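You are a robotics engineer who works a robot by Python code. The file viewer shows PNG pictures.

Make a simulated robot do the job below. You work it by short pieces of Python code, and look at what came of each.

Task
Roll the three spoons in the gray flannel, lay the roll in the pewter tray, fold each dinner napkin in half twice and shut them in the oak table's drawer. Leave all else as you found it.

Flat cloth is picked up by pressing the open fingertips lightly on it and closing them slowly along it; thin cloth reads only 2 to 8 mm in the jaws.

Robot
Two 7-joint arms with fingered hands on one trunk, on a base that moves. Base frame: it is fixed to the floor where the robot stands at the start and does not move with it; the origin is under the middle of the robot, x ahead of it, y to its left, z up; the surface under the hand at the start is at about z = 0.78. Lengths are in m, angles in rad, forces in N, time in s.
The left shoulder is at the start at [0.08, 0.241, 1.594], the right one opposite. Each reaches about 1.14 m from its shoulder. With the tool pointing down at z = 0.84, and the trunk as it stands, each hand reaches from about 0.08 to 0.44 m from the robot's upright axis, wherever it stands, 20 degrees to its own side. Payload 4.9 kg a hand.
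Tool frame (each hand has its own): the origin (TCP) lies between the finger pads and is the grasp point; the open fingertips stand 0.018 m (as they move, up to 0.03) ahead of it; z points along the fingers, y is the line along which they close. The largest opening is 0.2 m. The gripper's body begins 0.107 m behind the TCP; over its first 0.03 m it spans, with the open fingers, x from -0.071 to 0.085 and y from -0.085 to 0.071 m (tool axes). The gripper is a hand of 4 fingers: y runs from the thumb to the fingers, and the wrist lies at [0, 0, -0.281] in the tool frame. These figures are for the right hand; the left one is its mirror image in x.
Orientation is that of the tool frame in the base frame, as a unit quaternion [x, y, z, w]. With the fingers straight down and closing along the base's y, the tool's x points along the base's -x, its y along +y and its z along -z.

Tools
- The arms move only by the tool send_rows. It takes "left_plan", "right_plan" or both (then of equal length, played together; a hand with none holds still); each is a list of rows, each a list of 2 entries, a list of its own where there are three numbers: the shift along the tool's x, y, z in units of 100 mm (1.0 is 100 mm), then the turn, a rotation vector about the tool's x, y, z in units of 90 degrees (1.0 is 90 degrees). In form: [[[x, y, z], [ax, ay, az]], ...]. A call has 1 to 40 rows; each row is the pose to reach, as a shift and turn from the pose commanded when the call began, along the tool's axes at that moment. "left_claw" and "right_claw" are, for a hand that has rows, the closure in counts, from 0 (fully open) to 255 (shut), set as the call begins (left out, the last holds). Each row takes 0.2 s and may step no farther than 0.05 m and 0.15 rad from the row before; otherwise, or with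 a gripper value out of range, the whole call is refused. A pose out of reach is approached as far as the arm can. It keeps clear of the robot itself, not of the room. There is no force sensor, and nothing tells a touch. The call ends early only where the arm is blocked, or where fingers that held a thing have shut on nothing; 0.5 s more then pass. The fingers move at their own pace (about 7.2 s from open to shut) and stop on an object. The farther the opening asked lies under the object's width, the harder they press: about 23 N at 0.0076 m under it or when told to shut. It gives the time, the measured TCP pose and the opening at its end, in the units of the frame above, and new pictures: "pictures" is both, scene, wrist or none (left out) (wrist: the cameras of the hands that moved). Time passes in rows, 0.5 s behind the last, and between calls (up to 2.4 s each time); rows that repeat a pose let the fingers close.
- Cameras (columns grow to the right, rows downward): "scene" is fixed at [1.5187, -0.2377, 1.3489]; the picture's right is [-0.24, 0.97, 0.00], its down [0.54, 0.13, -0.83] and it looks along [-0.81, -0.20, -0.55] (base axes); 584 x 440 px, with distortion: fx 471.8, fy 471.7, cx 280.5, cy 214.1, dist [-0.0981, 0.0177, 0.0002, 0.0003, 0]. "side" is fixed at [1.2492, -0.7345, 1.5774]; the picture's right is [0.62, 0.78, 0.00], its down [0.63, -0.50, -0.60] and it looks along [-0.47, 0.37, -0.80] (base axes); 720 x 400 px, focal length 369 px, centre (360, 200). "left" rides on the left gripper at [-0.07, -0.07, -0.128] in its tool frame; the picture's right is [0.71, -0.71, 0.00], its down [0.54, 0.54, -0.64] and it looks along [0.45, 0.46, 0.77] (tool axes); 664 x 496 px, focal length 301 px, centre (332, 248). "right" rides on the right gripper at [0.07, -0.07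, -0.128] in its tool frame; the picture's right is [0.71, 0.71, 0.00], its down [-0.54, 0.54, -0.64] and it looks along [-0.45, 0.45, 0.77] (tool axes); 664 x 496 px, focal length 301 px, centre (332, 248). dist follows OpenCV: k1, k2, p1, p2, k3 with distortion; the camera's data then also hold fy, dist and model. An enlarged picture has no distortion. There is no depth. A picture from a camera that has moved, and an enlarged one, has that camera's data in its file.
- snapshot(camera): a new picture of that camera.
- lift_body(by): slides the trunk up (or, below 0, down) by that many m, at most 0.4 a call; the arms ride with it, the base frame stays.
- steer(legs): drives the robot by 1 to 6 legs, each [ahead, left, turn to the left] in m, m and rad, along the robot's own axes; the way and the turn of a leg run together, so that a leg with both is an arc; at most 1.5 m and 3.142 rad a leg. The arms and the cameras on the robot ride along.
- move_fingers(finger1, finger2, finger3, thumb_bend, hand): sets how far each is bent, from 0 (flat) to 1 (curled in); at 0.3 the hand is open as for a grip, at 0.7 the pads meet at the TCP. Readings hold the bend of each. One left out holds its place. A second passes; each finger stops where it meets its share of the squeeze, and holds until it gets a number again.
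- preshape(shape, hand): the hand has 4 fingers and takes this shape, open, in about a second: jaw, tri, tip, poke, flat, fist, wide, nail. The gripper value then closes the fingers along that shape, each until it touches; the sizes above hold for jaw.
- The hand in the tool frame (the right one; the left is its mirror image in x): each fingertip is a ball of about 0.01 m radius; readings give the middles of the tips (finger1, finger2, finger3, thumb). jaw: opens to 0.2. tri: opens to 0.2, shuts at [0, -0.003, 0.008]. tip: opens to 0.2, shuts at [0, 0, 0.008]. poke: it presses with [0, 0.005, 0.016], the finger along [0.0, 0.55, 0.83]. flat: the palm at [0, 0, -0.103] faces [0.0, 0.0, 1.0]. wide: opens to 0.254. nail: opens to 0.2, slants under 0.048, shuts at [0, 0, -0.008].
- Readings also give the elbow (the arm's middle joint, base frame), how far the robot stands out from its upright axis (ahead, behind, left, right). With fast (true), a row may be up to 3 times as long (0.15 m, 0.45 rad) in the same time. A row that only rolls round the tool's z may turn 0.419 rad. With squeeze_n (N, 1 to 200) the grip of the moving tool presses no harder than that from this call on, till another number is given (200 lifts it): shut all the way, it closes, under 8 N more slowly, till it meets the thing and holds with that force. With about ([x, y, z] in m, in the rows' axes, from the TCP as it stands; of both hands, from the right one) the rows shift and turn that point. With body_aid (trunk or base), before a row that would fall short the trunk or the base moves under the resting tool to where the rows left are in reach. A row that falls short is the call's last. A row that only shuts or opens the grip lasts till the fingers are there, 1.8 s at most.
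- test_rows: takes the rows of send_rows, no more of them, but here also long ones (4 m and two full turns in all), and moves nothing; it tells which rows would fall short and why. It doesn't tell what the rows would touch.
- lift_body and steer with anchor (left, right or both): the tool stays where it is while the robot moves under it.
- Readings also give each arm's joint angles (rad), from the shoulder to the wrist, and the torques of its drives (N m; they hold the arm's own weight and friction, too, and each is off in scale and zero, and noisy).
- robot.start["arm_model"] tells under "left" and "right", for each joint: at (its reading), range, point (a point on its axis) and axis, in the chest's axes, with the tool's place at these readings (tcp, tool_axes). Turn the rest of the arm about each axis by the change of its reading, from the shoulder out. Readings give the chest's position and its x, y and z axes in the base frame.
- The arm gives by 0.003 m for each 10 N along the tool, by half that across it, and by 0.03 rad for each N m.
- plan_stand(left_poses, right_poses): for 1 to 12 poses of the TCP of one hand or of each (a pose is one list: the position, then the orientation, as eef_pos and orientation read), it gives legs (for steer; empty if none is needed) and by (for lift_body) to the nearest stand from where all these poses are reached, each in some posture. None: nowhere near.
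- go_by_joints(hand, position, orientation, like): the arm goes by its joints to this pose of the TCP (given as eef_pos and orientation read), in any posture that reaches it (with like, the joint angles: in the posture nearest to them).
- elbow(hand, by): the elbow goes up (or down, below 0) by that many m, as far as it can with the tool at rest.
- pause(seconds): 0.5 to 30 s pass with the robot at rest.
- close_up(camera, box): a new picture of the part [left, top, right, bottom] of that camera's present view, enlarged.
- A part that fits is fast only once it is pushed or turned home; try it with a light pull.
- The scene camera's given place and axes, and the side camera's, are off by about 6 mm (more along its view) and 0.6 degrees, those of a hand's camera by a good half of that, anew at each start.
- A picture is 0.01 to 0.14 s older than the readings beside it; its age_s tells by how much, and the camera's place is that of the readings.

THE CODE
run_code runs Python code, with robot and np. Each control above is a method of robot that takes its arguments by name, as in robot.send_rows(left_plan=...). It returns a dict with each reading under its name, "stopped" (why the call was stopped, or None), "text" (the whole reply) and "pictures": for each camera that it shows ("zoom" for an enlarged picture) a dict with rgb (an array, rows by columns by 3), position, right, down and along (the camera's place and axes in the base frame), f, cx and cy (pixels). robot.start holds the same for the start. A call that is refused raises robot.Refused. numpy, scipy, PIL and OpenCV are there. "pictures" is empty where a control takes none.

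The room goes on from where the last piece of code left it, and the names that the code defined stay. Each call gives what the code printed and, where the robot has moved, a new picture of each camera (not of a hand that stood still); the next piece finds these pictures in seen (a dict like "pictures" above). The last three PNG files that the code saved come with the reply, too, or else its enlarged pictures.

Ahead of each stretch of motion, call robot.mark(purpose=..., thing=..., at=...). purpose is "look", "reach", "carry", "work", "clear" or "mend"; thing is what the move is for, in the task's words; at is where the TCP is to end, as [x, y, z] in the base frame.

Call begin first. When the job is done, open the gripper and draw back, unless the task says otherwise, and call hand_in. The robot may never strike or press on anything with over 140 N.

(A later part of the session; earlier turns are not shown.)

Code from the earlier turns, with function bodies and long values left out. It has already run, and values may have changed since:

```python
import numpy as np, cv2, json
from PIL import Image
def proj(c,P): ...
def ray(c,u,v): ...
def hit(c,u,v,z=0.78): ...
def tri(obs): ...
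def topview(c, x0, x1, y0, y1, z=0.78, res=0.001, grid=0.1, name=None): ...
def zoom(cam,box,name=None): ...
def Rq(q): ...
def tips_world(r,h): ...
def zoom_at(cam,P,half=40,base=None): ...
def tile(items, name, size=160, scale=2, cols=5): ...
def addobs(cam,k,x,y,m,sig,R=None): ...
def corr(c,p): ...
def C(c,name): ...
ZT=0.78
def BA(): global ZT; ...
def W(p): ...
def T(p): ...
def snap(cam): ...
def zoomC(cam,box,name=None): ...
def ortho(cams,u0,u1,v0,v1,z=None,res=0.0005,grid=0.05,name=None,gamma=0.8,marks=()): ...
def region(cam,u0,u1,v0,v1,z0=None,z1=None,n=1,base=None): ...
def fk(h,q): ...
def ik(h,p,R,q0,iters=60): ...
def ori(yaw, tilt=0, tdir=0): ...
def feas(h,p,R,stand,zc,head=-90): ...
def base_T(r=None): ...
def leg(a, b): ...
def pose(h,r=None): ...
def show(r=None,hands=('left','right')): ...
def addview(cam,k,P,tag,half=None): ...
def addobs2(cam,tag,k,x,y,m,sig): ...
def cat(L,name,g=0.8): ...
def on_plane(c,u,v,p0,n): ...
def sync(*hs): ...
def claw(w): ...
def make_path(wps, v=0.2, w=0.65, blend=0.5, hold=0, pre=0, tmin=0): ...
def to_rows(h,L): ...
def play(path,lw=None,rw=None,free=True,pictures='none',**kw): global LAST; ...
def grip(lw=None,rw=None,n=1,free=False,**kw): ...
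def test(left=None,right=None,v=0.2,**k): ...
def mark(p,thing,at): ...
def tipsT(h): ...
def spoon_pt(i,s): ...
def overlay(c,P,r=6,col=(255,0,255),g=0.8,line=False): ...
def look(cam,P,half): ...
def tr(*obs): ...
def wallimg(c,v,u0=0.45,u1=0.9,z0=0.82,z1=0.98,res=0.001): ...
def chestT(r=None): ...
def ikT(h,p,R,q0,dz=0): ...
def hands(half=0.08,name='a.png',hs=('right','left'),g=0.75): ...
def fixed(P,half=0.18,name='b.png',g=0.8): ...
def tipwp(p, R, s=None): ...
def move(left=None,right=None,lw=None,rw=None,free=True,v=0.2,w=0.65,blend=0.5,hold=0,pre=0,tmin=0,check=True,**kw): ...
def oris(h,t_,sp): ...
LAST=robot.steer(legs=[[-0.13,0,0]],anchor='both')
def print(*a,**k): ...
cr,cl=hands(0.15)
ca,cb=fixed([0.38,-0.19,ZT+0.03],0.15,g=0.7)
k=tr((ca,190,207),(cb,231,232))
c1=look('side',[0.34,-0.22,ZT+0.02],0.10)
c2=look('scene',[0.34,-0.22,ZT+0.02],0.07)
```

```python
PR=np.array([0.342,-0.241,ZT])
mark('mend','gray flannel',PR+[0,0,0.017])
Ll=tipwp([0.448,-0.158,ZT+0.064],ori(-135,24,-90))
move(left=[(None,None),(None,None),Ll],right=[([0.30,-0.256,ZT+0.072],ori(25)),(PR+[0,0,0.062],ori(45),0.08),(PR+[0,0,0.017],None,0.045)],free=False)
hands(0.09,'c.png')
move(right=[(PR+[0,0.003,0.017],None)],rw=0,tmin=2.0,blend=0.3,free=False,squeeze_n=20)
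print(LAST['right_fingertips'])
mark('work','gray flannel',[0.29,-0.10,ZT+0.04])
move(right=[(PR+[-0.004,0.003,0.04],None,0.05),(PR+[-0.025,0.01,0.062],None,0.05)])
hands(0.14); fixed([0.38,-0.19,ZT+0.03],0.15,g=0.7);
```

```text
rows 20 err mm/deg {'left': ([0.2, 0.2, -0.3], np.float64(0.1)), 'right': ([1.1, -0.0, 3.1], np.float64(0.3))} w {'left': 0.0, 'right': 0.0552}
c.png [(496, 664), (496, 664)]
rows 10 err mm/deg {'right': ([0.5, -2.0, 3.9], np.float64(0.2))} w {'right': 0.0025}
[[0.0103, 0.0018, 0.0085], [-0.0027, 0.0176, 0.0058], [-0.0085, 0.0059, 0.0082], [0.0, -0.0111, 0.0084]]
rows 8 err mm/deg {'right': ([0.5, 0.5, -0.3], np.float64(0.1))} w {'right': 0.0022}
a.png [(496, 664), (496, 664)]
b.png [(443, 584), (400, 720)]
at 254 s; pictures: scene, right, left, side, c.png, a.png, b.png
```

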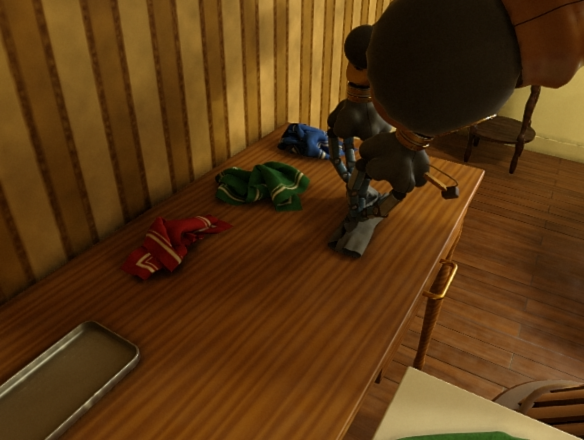

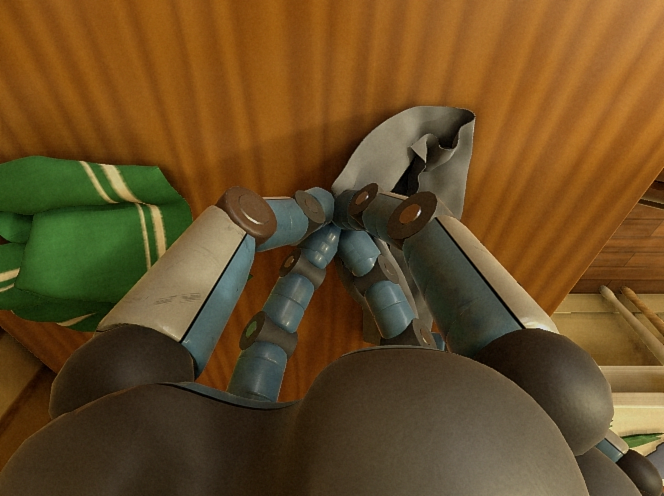

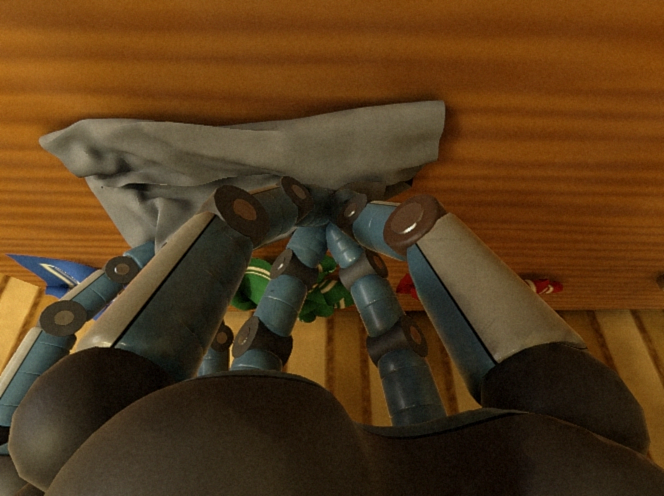

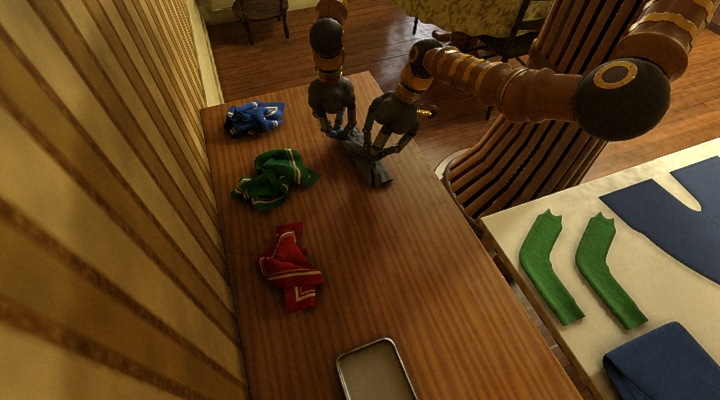

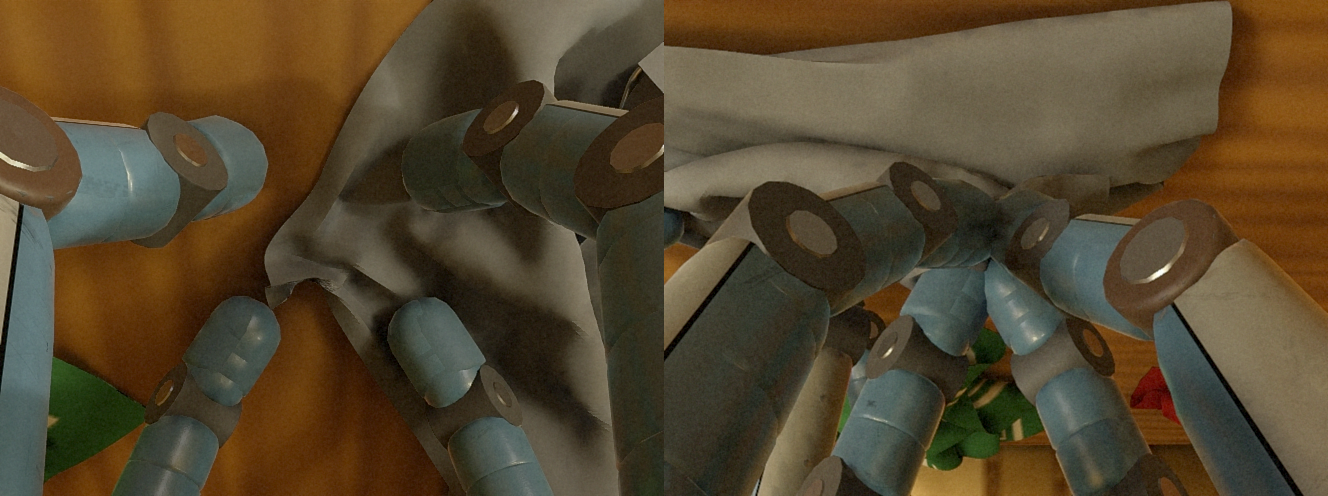

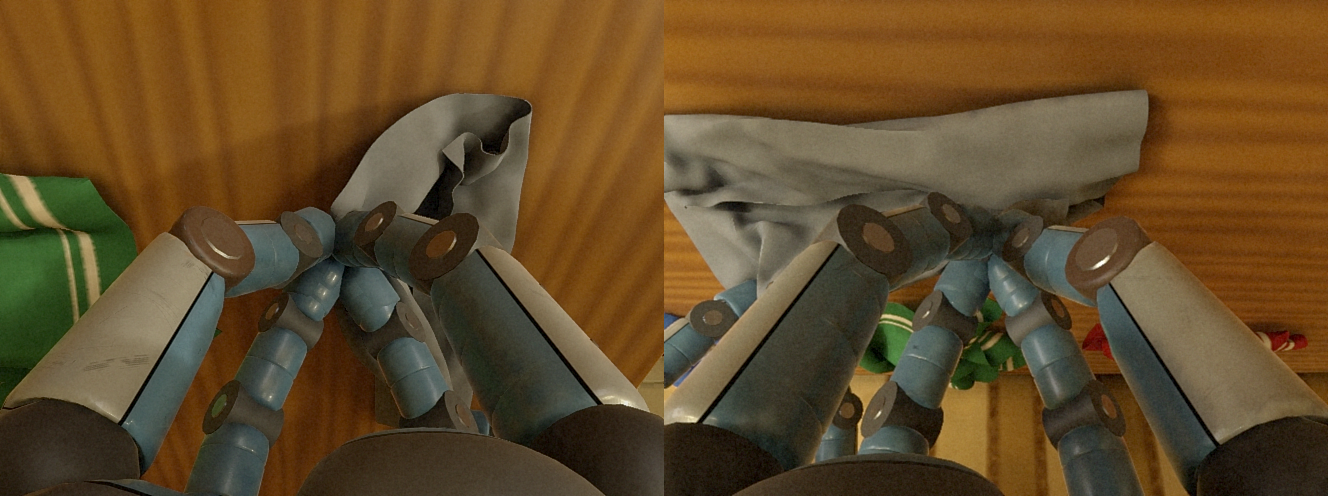

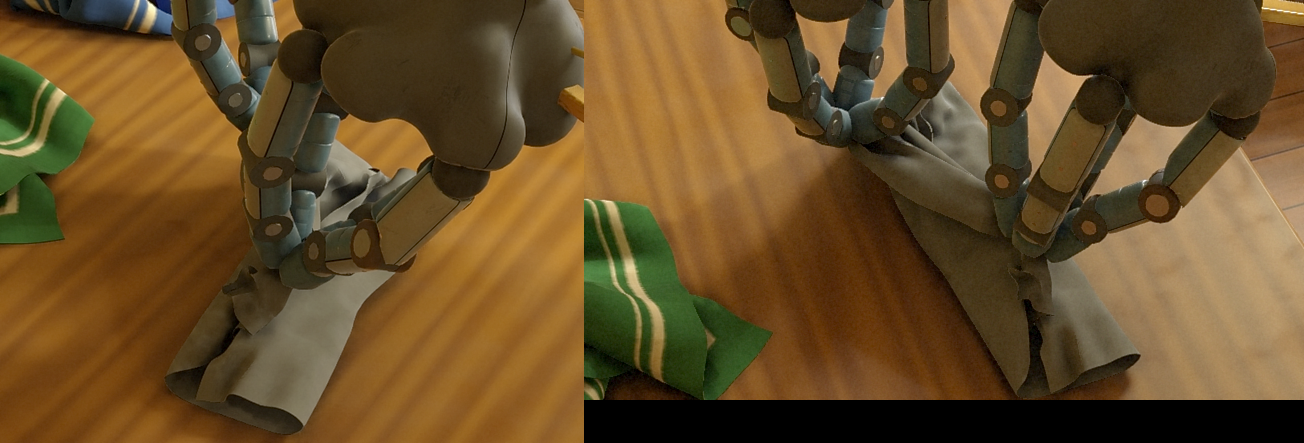

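```python
show()
fixed(np.array([0.39,-0.17,ZT+0.03]),0.2,'a.png',0.8)
hands(0.12,'b.png')
```

```text
t 254.0 stopped None base [ 0.367  0.478 -1.588] chest z 1.4242
left [ 0.4481 -0.1549  0.8502] y [-0.71 -0.65  0.28] z [ 0.   -0.4  -0.91] w 0.0 jaw q [ 0.67  1.22 -2.07  1.94  0.6  -1.25  0.81] elb [0.83 0.04 1.25]
right [ 0.3175 -0.2305  0.8409] y [ 0.71  0.71 -0.  ] z [-0.  0. -1.] w 0.0022 jaw q [ 0.37  1.28 -1.9   1.36  1.33 -1.2  -1.29] elb [ 0.   -0.01  1.28]
a.png [(443, 584), (400, 720)]
b.png [(496, 664), (496, 664)]
at 254 s; pictures: a.png, b.png
```

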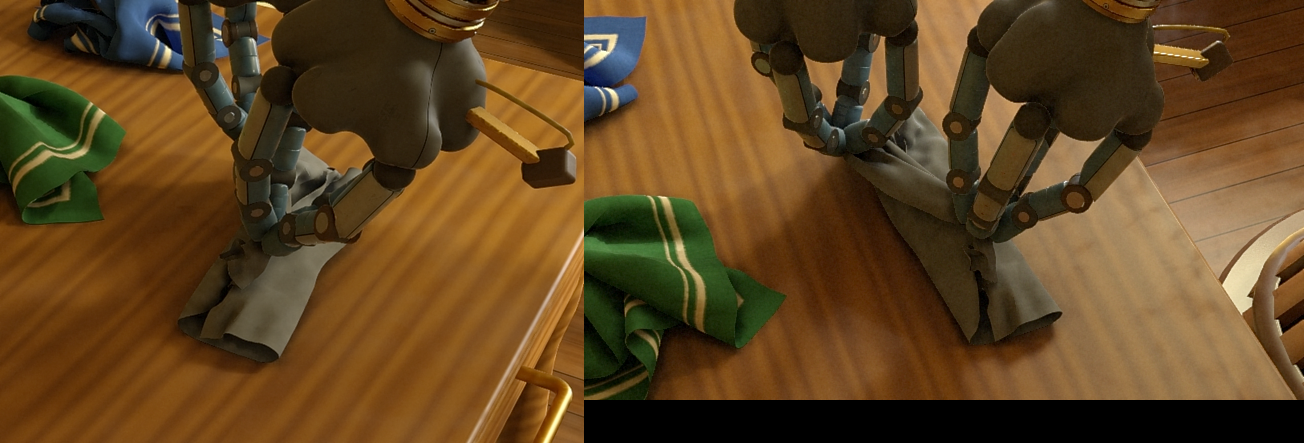

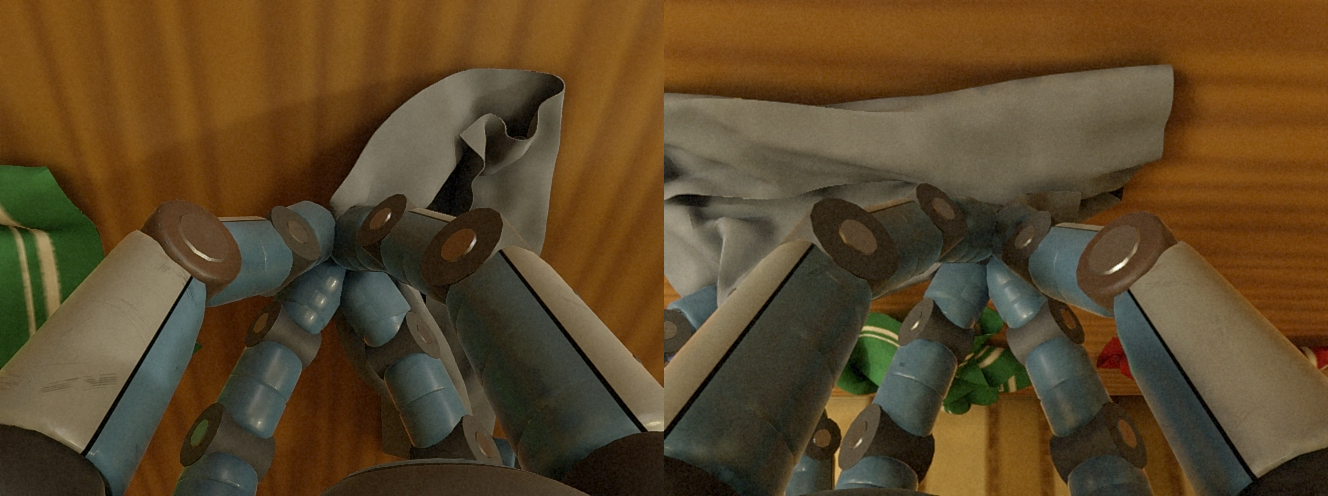

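```python
c1=look('right',np.array([0.28,-0.16,ZT+0.02]),0.07); c2=look('left',np.array([0.32,-0.16,ZT+0.02]),0.09)
cat([c1['rgb'],c2['rgb']],'a.png',0.65)
fixed(np.array([0.47,-0.16,ZT+0.03]),0.08,'b.png',0.65)
fixed(np.array([0.32,-0.19,ZT+0.03]),0.09,'c.png',0.65)
```

```text
a.png [(496, 664), (496, 664)]
b.png [(443, 584), (400, 720)]
c.png [(443, 584), (400, 720)]
at 254 s; pictures: a.png, b.png, c.png
```

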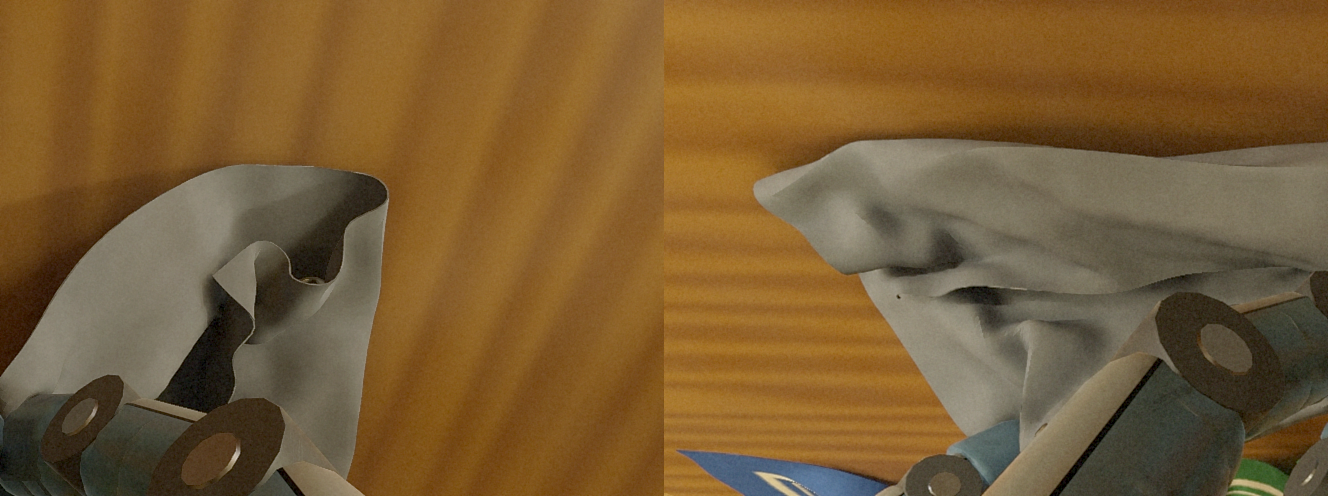

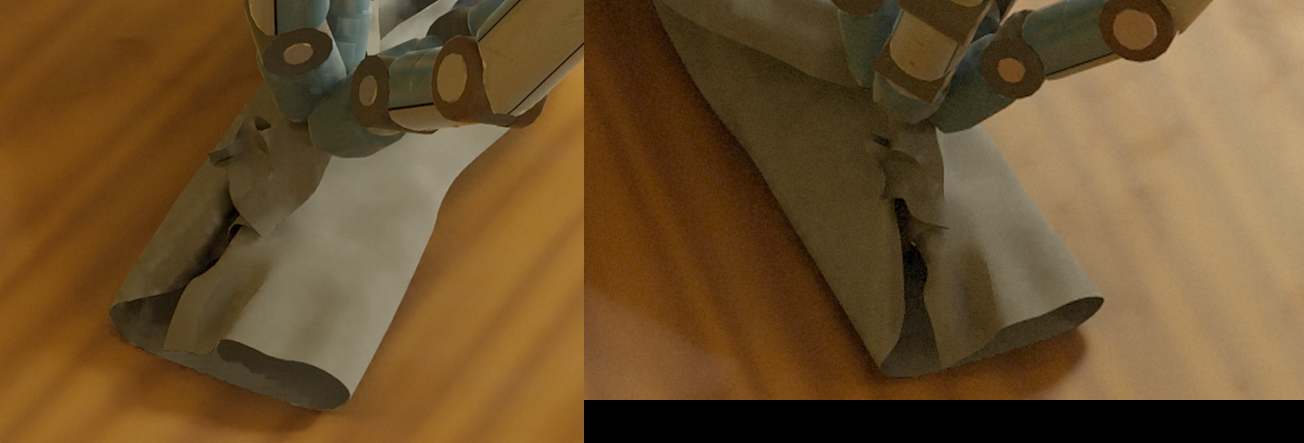

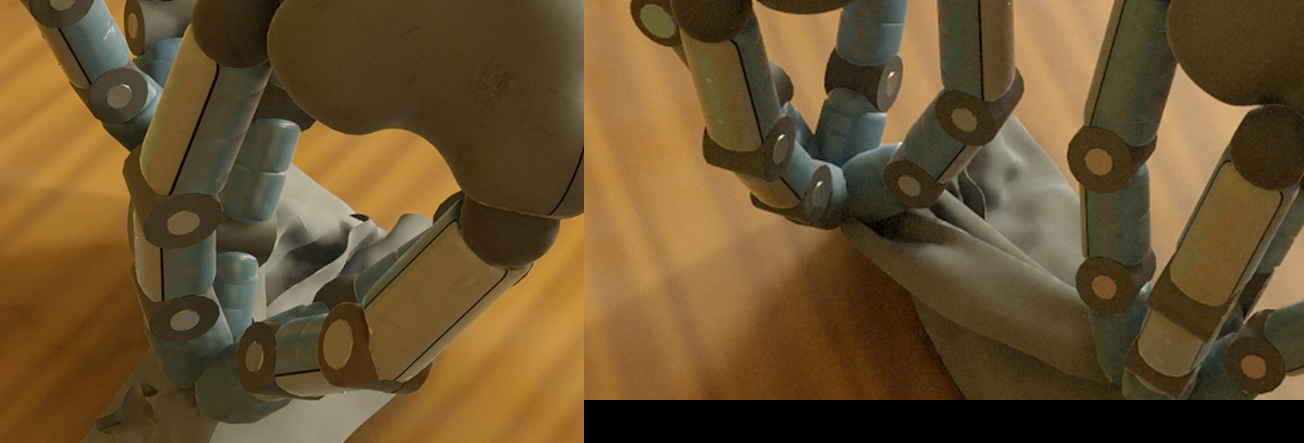

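```python
mark('work','roll the spoons in the gray flannel',[0.45,-0.125,ZT+0.06])
move(left=[tipwp([0.452,-0.153,ZT+0.064],ori(-135,30,-90)),tipwp([0.455,-0.130,ZT+0.058],ori(-135,40,-90))],
     right=[tipwp([0.289,-0.185,ZT+0.064],ori(45,18,-90)),tipwp([0.288,-0.130,ZT+0.054],ori(45,40,-90))],v=0.07)
show()
fixed(np.array([0.39,-0.16,ZT+0.03]),0.14,'a.png',0.65)
hands(0.11,'b.png',g=0.65)
```

```text
rows 11 err mm/deg {'left': ([-2.1, 0.7, -0.1], np.float64(0.3)), 'right': ([2.3, 0.2, 0.8], np.float64(0.8))} w {'left': 0.0, 'right': 0.0022}
t 256.8 stopped None base [ 0.367  0.478 -1.588] chest z 1.4238
left [ 0.4529 -0.1242  0.8432] y [-0.71 -0.54  0.45] z [-0.   -0.64 -0.77] w 0.0 jaw q [ 0.72  1.14 -2.24  2.05  0.13 -1.36  1.02] elb [0.84 0.07 1.22]
right [ 0.2903 -0.1246  0.8401] y [ 0.71  0.54 -0.44] z [ 0.01 -0.64 -0.77] w 0.0022 jaw q [ 0.62  1.18 -2.25  2.02  0.15 -1.34 -0.48] elb [-0.09  0.06  1.23]
a.png [(443, 584), (400, 720)]
b.png [(496, 664), (496, 664)]
at 258 s; pictures: scene, right, left, side, a.png, b.png
```

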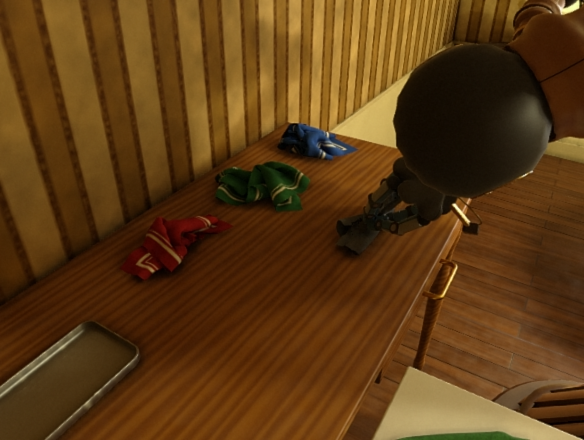

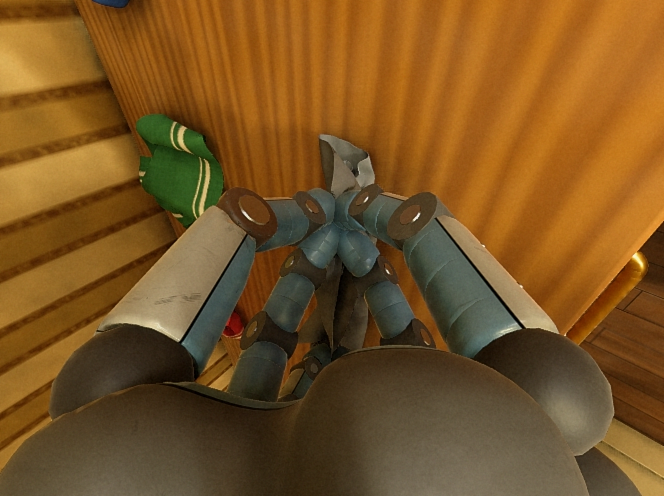

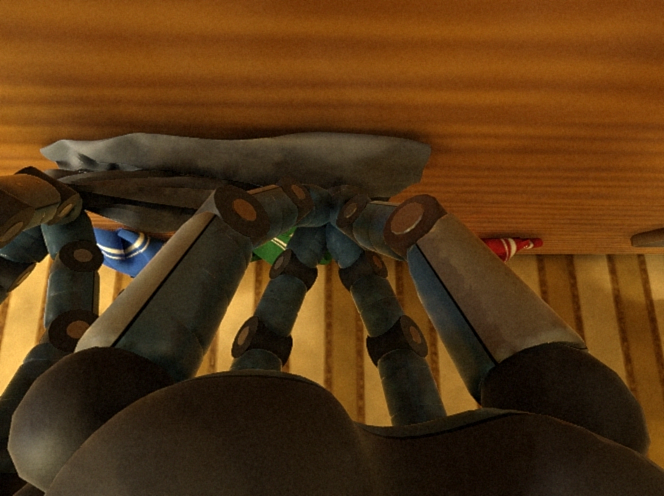

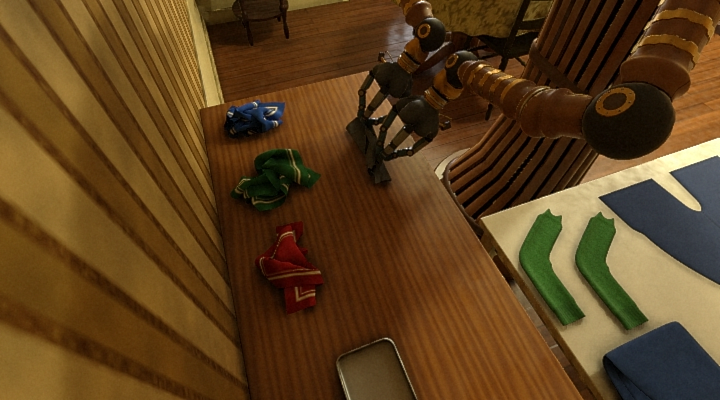

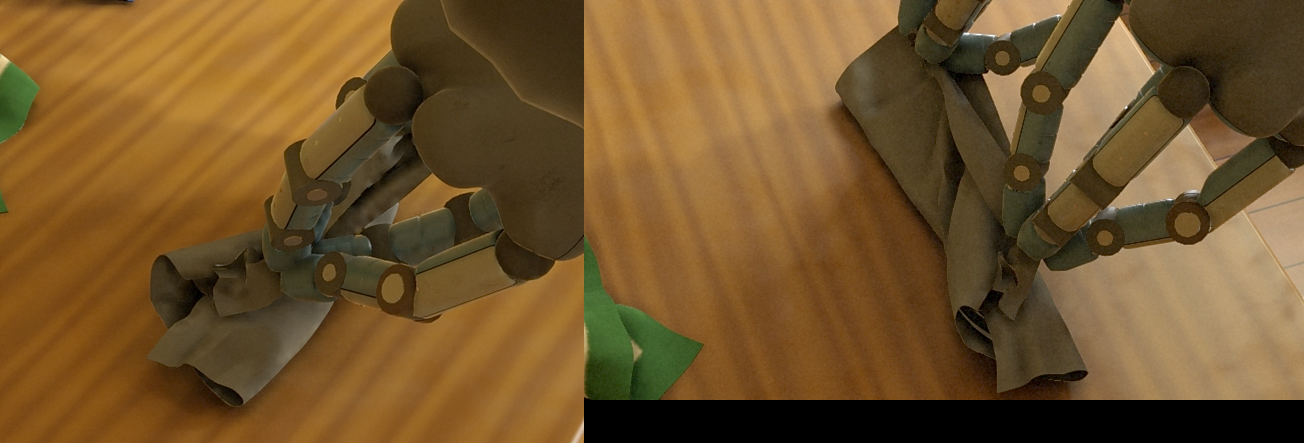

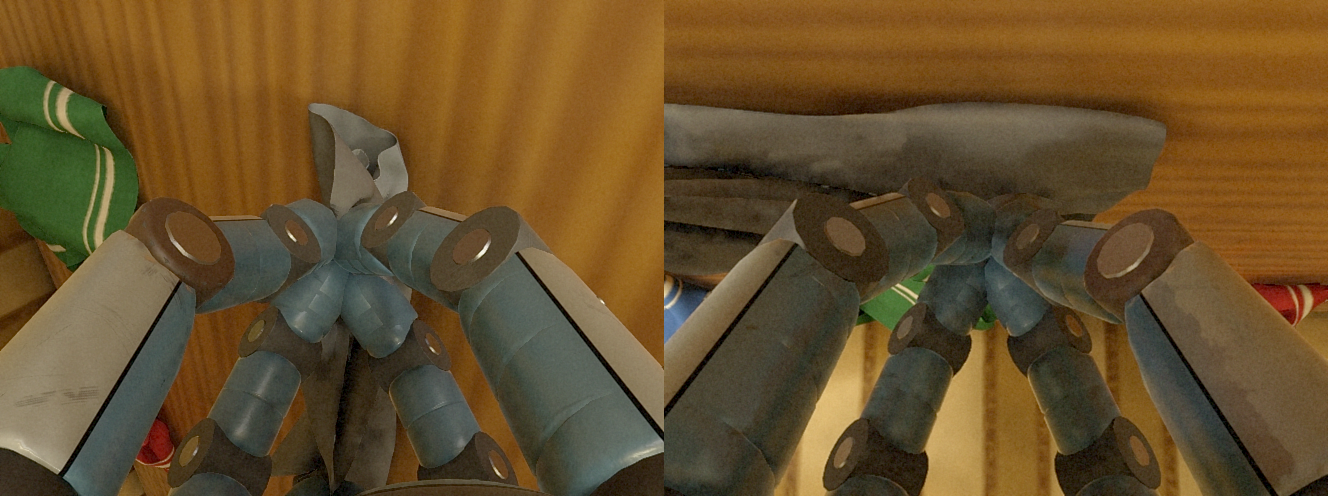

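```python
fixed(np.array([0.48,-0.15,ZT+0.03]),0.07,'a.png',0.55)
c1=look('right',np.array([0.27,-0.16,ZT+0.02]),0.06); c2=look('side',np.array([0.33,-0.16,ZT+0.02]),0.11)
cat([c1['rgb'],c2['rgb']],'b.png',0.55)
c3=look('left',np.array([0.33,-0.15,ZT+0.03]),0.09); c4=look('right',np.array([0.36,-0.15,ZT+0.03]),0.08)
cat([c3['rgb'],c4['rgb']],'c.png',0.5)
```

```text
a.png [(443, 584), (400, 720)]
b.png [(496, 664), (400, 720)]
c.png [(496, 664), (496, 664)]
at 262 s; pictures: a.png, b.png, c.png
```

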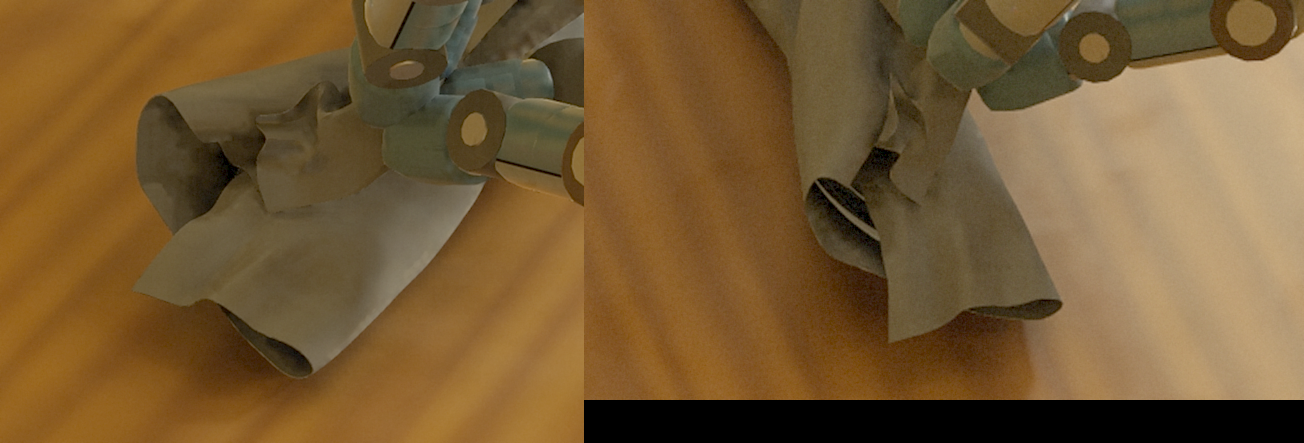

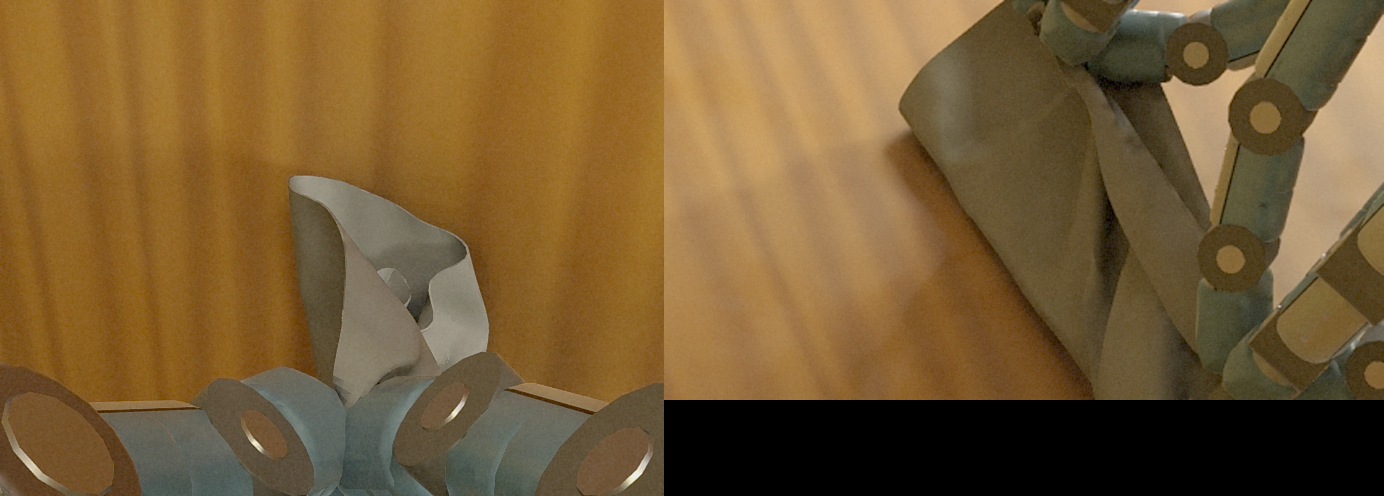

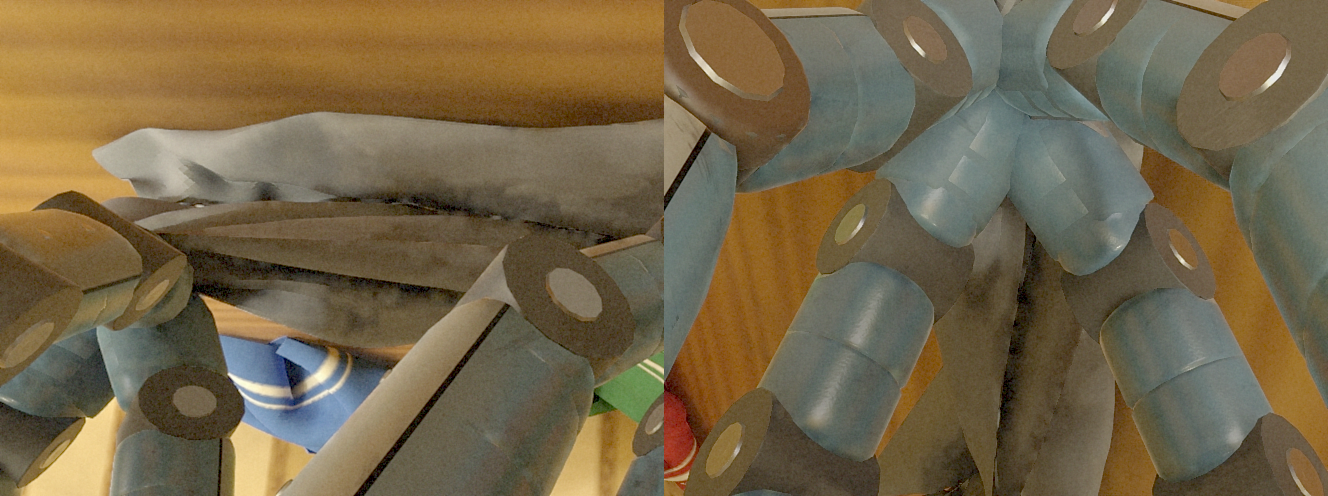

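```python
cs=fixed(np.array([0.48,-0.15,ZT+0.03]),0.07,'a.png',0.55)
for nm,a,b in [('inner corner',(133,291),(890,342)),('tail corner',(268,212),(918,204)),('front top',(153,96),(822,179)),('rear fold',(305,378),(1061,310)),('inner dip',(207,299),(968,314)),('front low',(140,180),(810,230))]:
    print(nm,end=' '); tr((cs[0],*a),(cs[1],b[0]-584,b[1]))
print(tipsT('left')-[0,0,ZT]); print(tipsT('right')-[0,0,ZT])
print(robot.start['arm_model']['left'])
```

```text
a.png [(443, 584), (400, 720)]
inner corner [ 0.5088 -0.1768  0.0155] err 0.0
tail corner [ 0.477  -0.1567  0.0277] err 0.2
front top [ 0.4826 -0.1867  0.0547] err 0.7
rear fold [ 0.5118 -0.1292  0.0112] err 0.5
inner dip [ 0.512  -0.1564  0.0229] err 0.5
front low [ 0.4794 -0.1885  0.0289] err 2.7
[[ 0.44457683 -0.12233887  0.05064415]
 [ 0.44422938 -0.13773496  0.06088719]
 [ 0.45774281 -0.13619467  0.06070069]
 [ 0.45990529 -0.12566702  0.05125388]]
[[ 0.28515011 -0.12339821  0.04791522]
 [ 0.3047769  -0.12026311  0.04988761]
 [ 0.30055182 -0.13172806  0.0556464 ]
 [ 0.2843956  -0.13531853  0.05867379]]
{'at': [0.60633, 0.48171, -1.54706, 1.81846, 0.49358, -1.79943, 2.63021], 'range': [[-1.8675, 1.8675], [-1.15192, 2.16421], [-2.56563, 2.56563], [0.03491, 2.56563], [-2.86234, 2.86234], [-2.00713, 2.00713], [-3.00197, 3.00197]], 'point': [[0.0738, 0.2418, 0.1106], [0.0742, 0.2417, 0.0003], [0.1257, 0.2771, -0.1184], [0.2702, 0.3261, -0.3949], [0.3543, 0.2162, -0.3999], [0.4876, -0.0222, -0.3353], [0.488, -0.0222, -0.4053]], 'axis': [[-0.0037, 0.0005, 1.0], [0.5699, -0.8217, 0.0025], [-0.3839, -0.2636, 0.8849], [-0.7128, -0.5246, -0.4655], [-0.4749, 0.8494, -0.23], [-0.8722, -0.4891, -0.005], [-0.006, 0.0006, 1.0]], 'slides': [False, False, False, False, False, False, False], 'tcp': [0.4893, -0.0224, -0.616],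 'tool_axes': [[-1.0, 0.0004, -0.006], [0.0004, 1.0, -0.0006], [0.006, -0.0006, -1.0]]}
at 265 s; pictures: a.png
```

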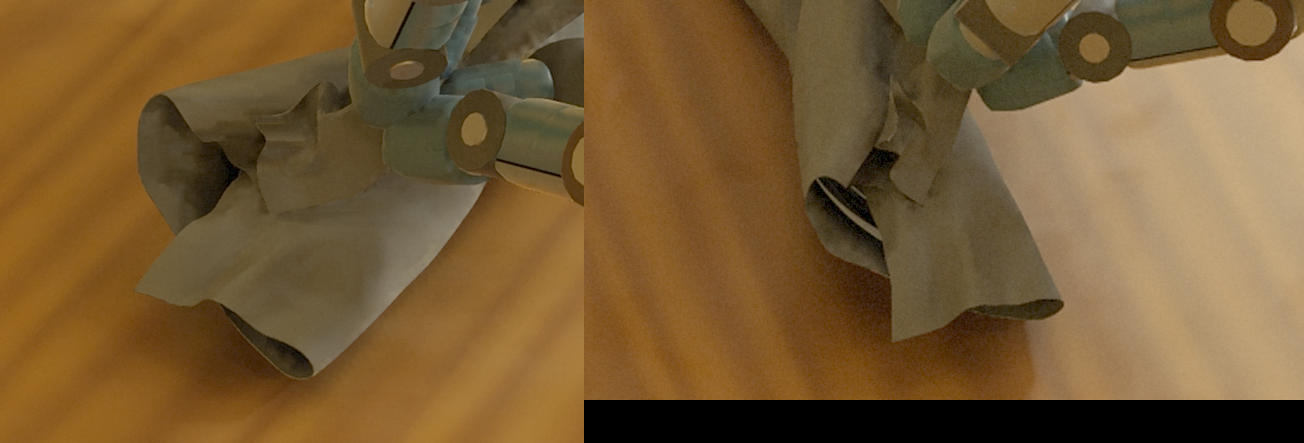

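```python
mark('work','roll the spoons in the gray flannel',[0.456,-0.108,ZT+0.04])
move(left=[tipwp([0.456,-0.120,ZT+0.048],ori(-135,43,-90)),tipwp([0.457,-0.112,ZT+0.032],ori(-135,46,-90))],
     right=[tipwp([0.288,-0.110,ZT+0.046],ori(45,43,-90)),tipwp([0.288,-0.098,ZT+0.028],ori(45,46,-90))],v=0.05)
show()
fixed(np.array([0.40,-0.15,ZT+0.03]),0.12,'a.png',0.6)
hands(0.11,'b.png',g=0.6)
```

```text
rows 7 err mm/deg {'left': ([-1.7, 0.8, -0.5], np.float64(0.4)), 'right': ([1.3, 0.0, 0.8], np.float64(0.3))} w {'left': 0.0, 'right': 0.0019}
t 267.1 stopped None base [ 0.367  0.478 -1.588] chest z 1.4238
left [ 0.4553 -0.1055  0.8162] y [-0.71 -0.49  0.51] z [-0.   -0.72 -0.7 ] w 0.0 jaw q [ 0.74  1.07 -2.35  2.02 -0.09 -1.39  1.1 ] elb [0.83 0.09 1.18]
right [ 0.2893 -0.0922  0.8135] y [ 0.71  0.49 -0.51] z [ 0.   -0.72 -0.69] w 0.0019 jaw q [ 0.62  1.1  -2.36  2.01 -0.07 -1.43 -0.38] elb [-0.08  0.08  1.19]
a.png [(443, 584), (400, 720)]
b.png [(496, 664), (496, 664)]
at 268 s; pictures: scene, right, left, side, a.png, b.png
```

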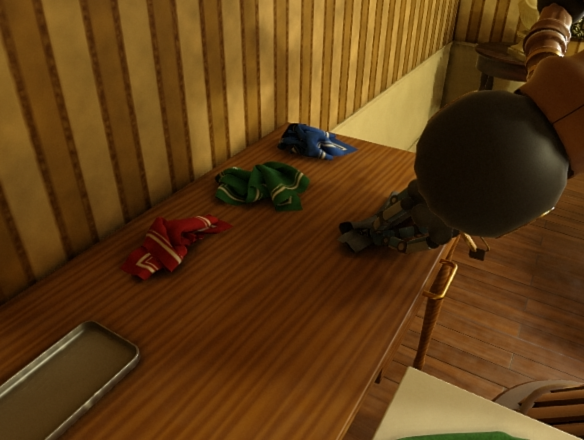

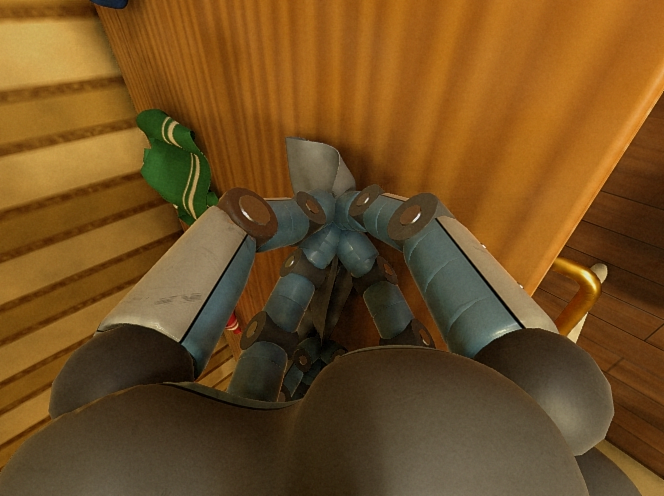

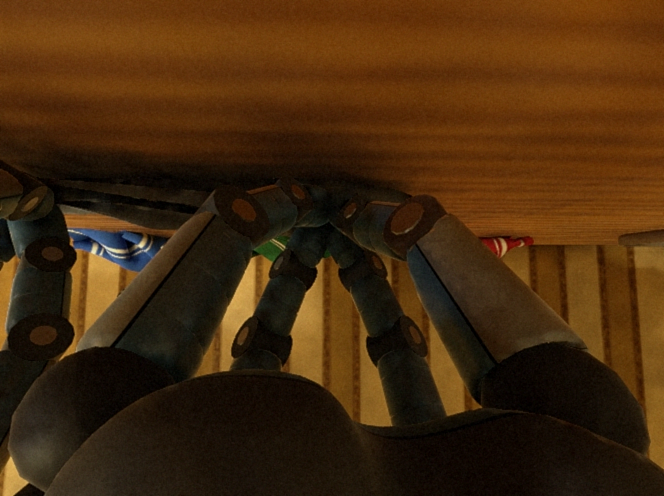

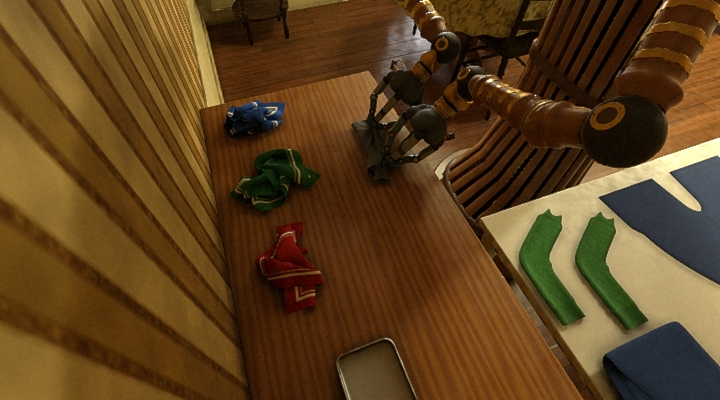

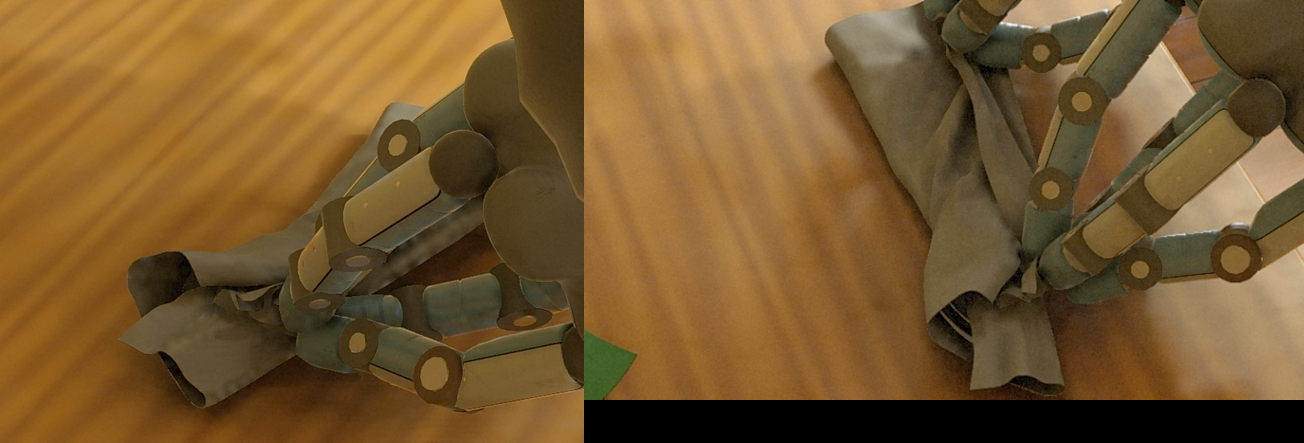

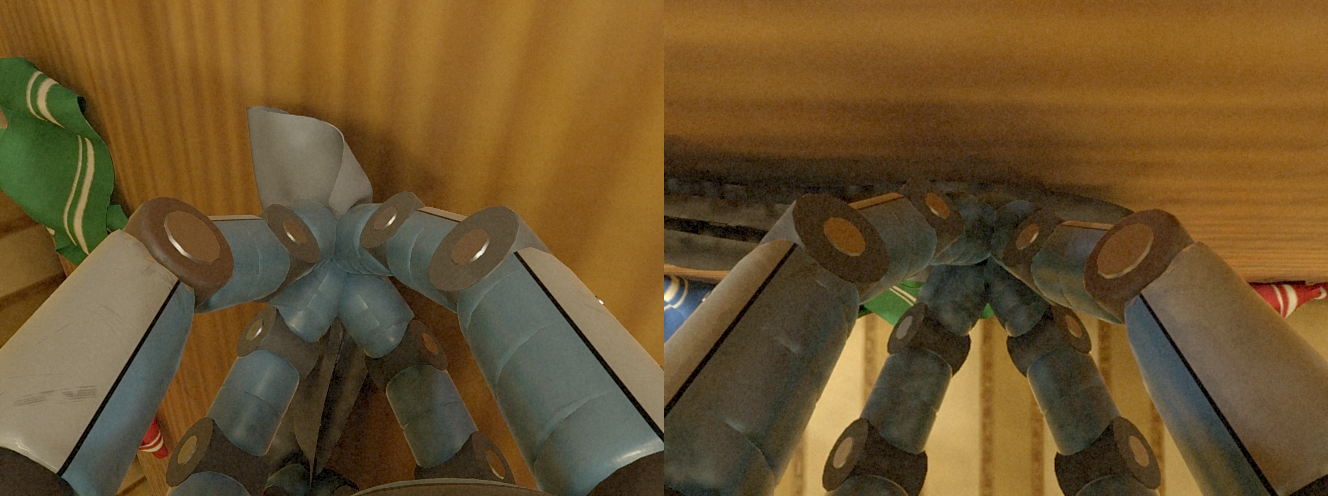

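```python
mark('clear','gray flannel',[0.45,-0.10,ZT+0.09])
grip(lw=0.022,rw=0.022,n=3,free=True)
move(left=[tipwp([0.457,-0.095,ZT+0.042],ori(-135,44,-90),0.04),tipwp([0.45,-0.095,ZT+0.095],ori(-135,25,-90),0.08)],
     right=[tipwp([0.284,-0.080,ZT+0.040],ori(45,44,-90),0.04),tipwp([0.24,-0.08,ZT+0.10],ori(45,25,-90),0.08)],lw=0.06,rw=0.05)
show()
fixed(np.array([0.40,-0.15,ZT+0.02]),0.12,'a.png',0.6)
c1=look('right',np.array([0.33,-0.14,ZT+0.02]),0.13); c2=look('left',np.array([0.40,-0.14,ZT+0.02]),0.16)
cat([c1['rgb'],c2['rgb']],'b.png',0.55)
```

```text
rows 3 err mm/deg {'left': ([3.8, -1.6, 0.1], np.float64(0.6)), 'right': ([-4.3, -0.3, -1.4], np.float64(1.0))} w {'left': 0.0229, 'right': 0.022}
rows 10 err mm/deg {'left': ([-0.0, 0.4, 0.4], np.float64(0.2)), 'right': ([-0.5, -0.1, -0.4], np.float64(0.2))} w {'left': 0.0614, 'right': 0.0493}
t 272.1 stopped None base [ 0.367  0.478 -1.588] chest z 1.4223
left [ 0.45   -0.0912  0.8818] y [-0.71 -0.64  0.3 ] z [-0.   -0.42 -0.91] w 0.0614 jaw q [ 0.73  1.22 -2.1   2.14  0.52 -1.38  0.9 ] elb [0.85 0.06 1.25]
right [ 0.2395 -0.0767  0.886 ] y [ 0.71  0.64 -0.3 ] z [-0.   -0.42 -0.91] w 0.0493 jaw q [ 0.74  1.34 -2.19  2.19  0.54 -1.29 -0.6 ] elb [-0.14  0.07  1.3 ]
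a.png [(443, 584), (400, 720)]
b.png [(496, 664), (496, 664)]
at 272 s; pictures: scene, right, left, side, a.png, b.png
```

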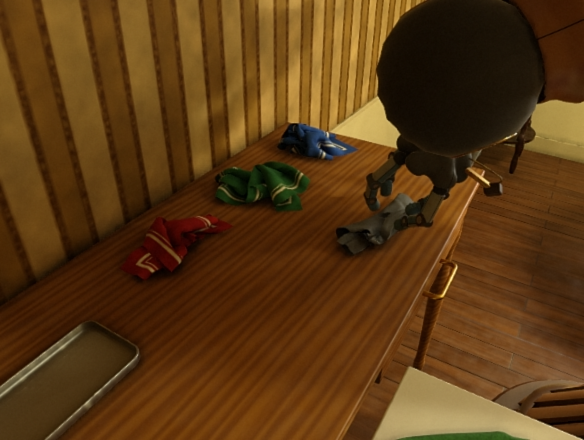

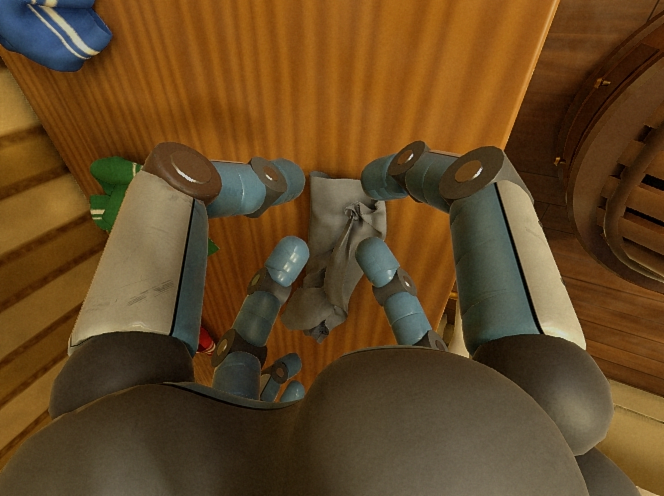

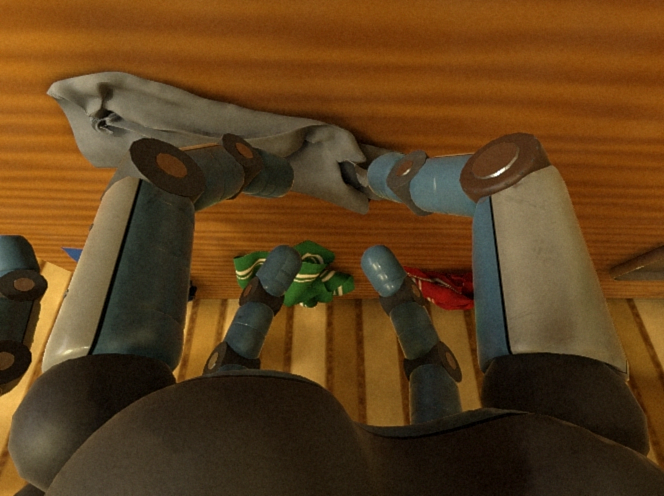

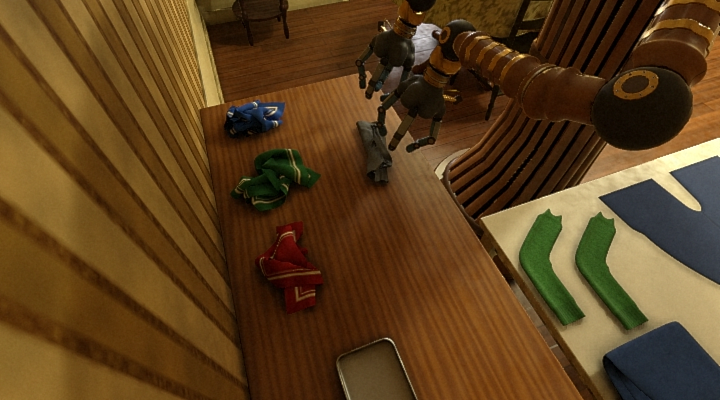

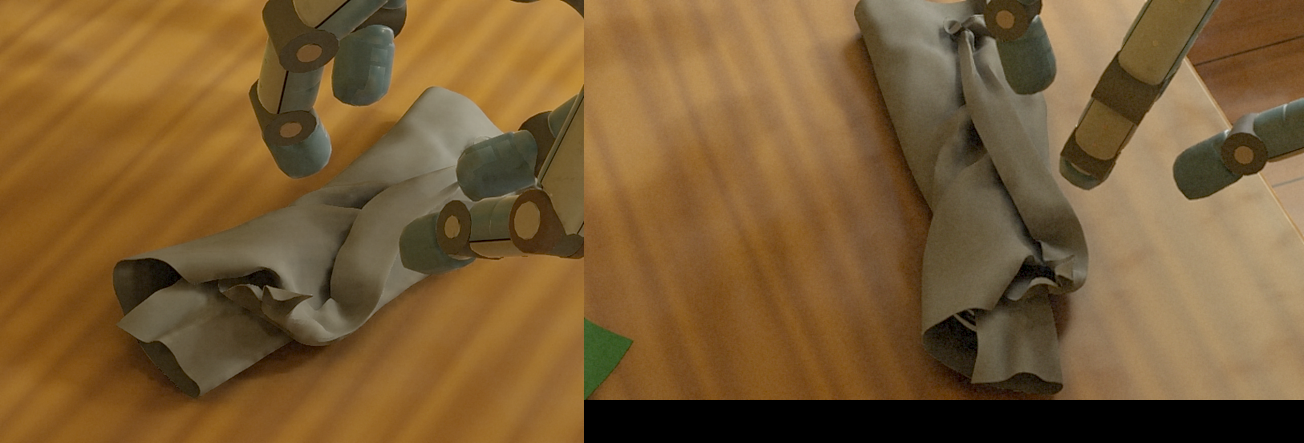

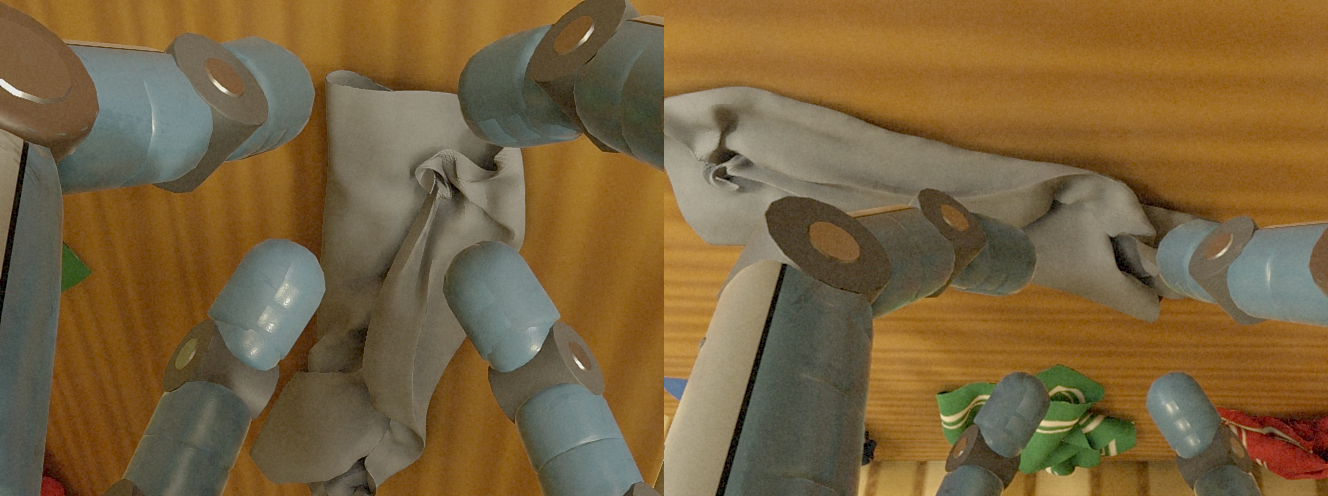

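```python
cS=look('side',np.array([0.39,-0.14,ZT+0.02]),0.17); cC=look('scene',np.array([0.40,-0.14,ZT+0.02]),0.11)
cR=look('right',np.array([0.34,-0.13,ZT+0.02]),0.10); cL=look('left',np.array([0.38,-0.13,ZT+0.02]),0.12)
def up(c,k=2,g=0.55):
    im=cv2.resize(c['rgb'],None,fx=k,fy=k,interpolation=cv2.INTER_CUBIC); return np.clip(255*(im/255.)**g,0,255).astype(np.uint8)
Image.fromarray(up(cS)).save('a.png'); Image.fromarray(up(cC)).save('b.png')
ims=[]
for c in (cS,cC,cR,cL):
    ortho([c],0.23,0.55,-0.22,-0.07,z=ZT+0.025,res=0.0005,grid=0.025,name='t.png',gamma=0.55); ims.append(np.array(Image.open('t.png')))
import os; os.remove('t.png')
Image.fromarray(np.vstack([np.hstack(ims[:2]),np.hstack(ims[2:])])).save('c.png')
```

```text
at 272 s; pictures: a.png, b.png, c.png
```

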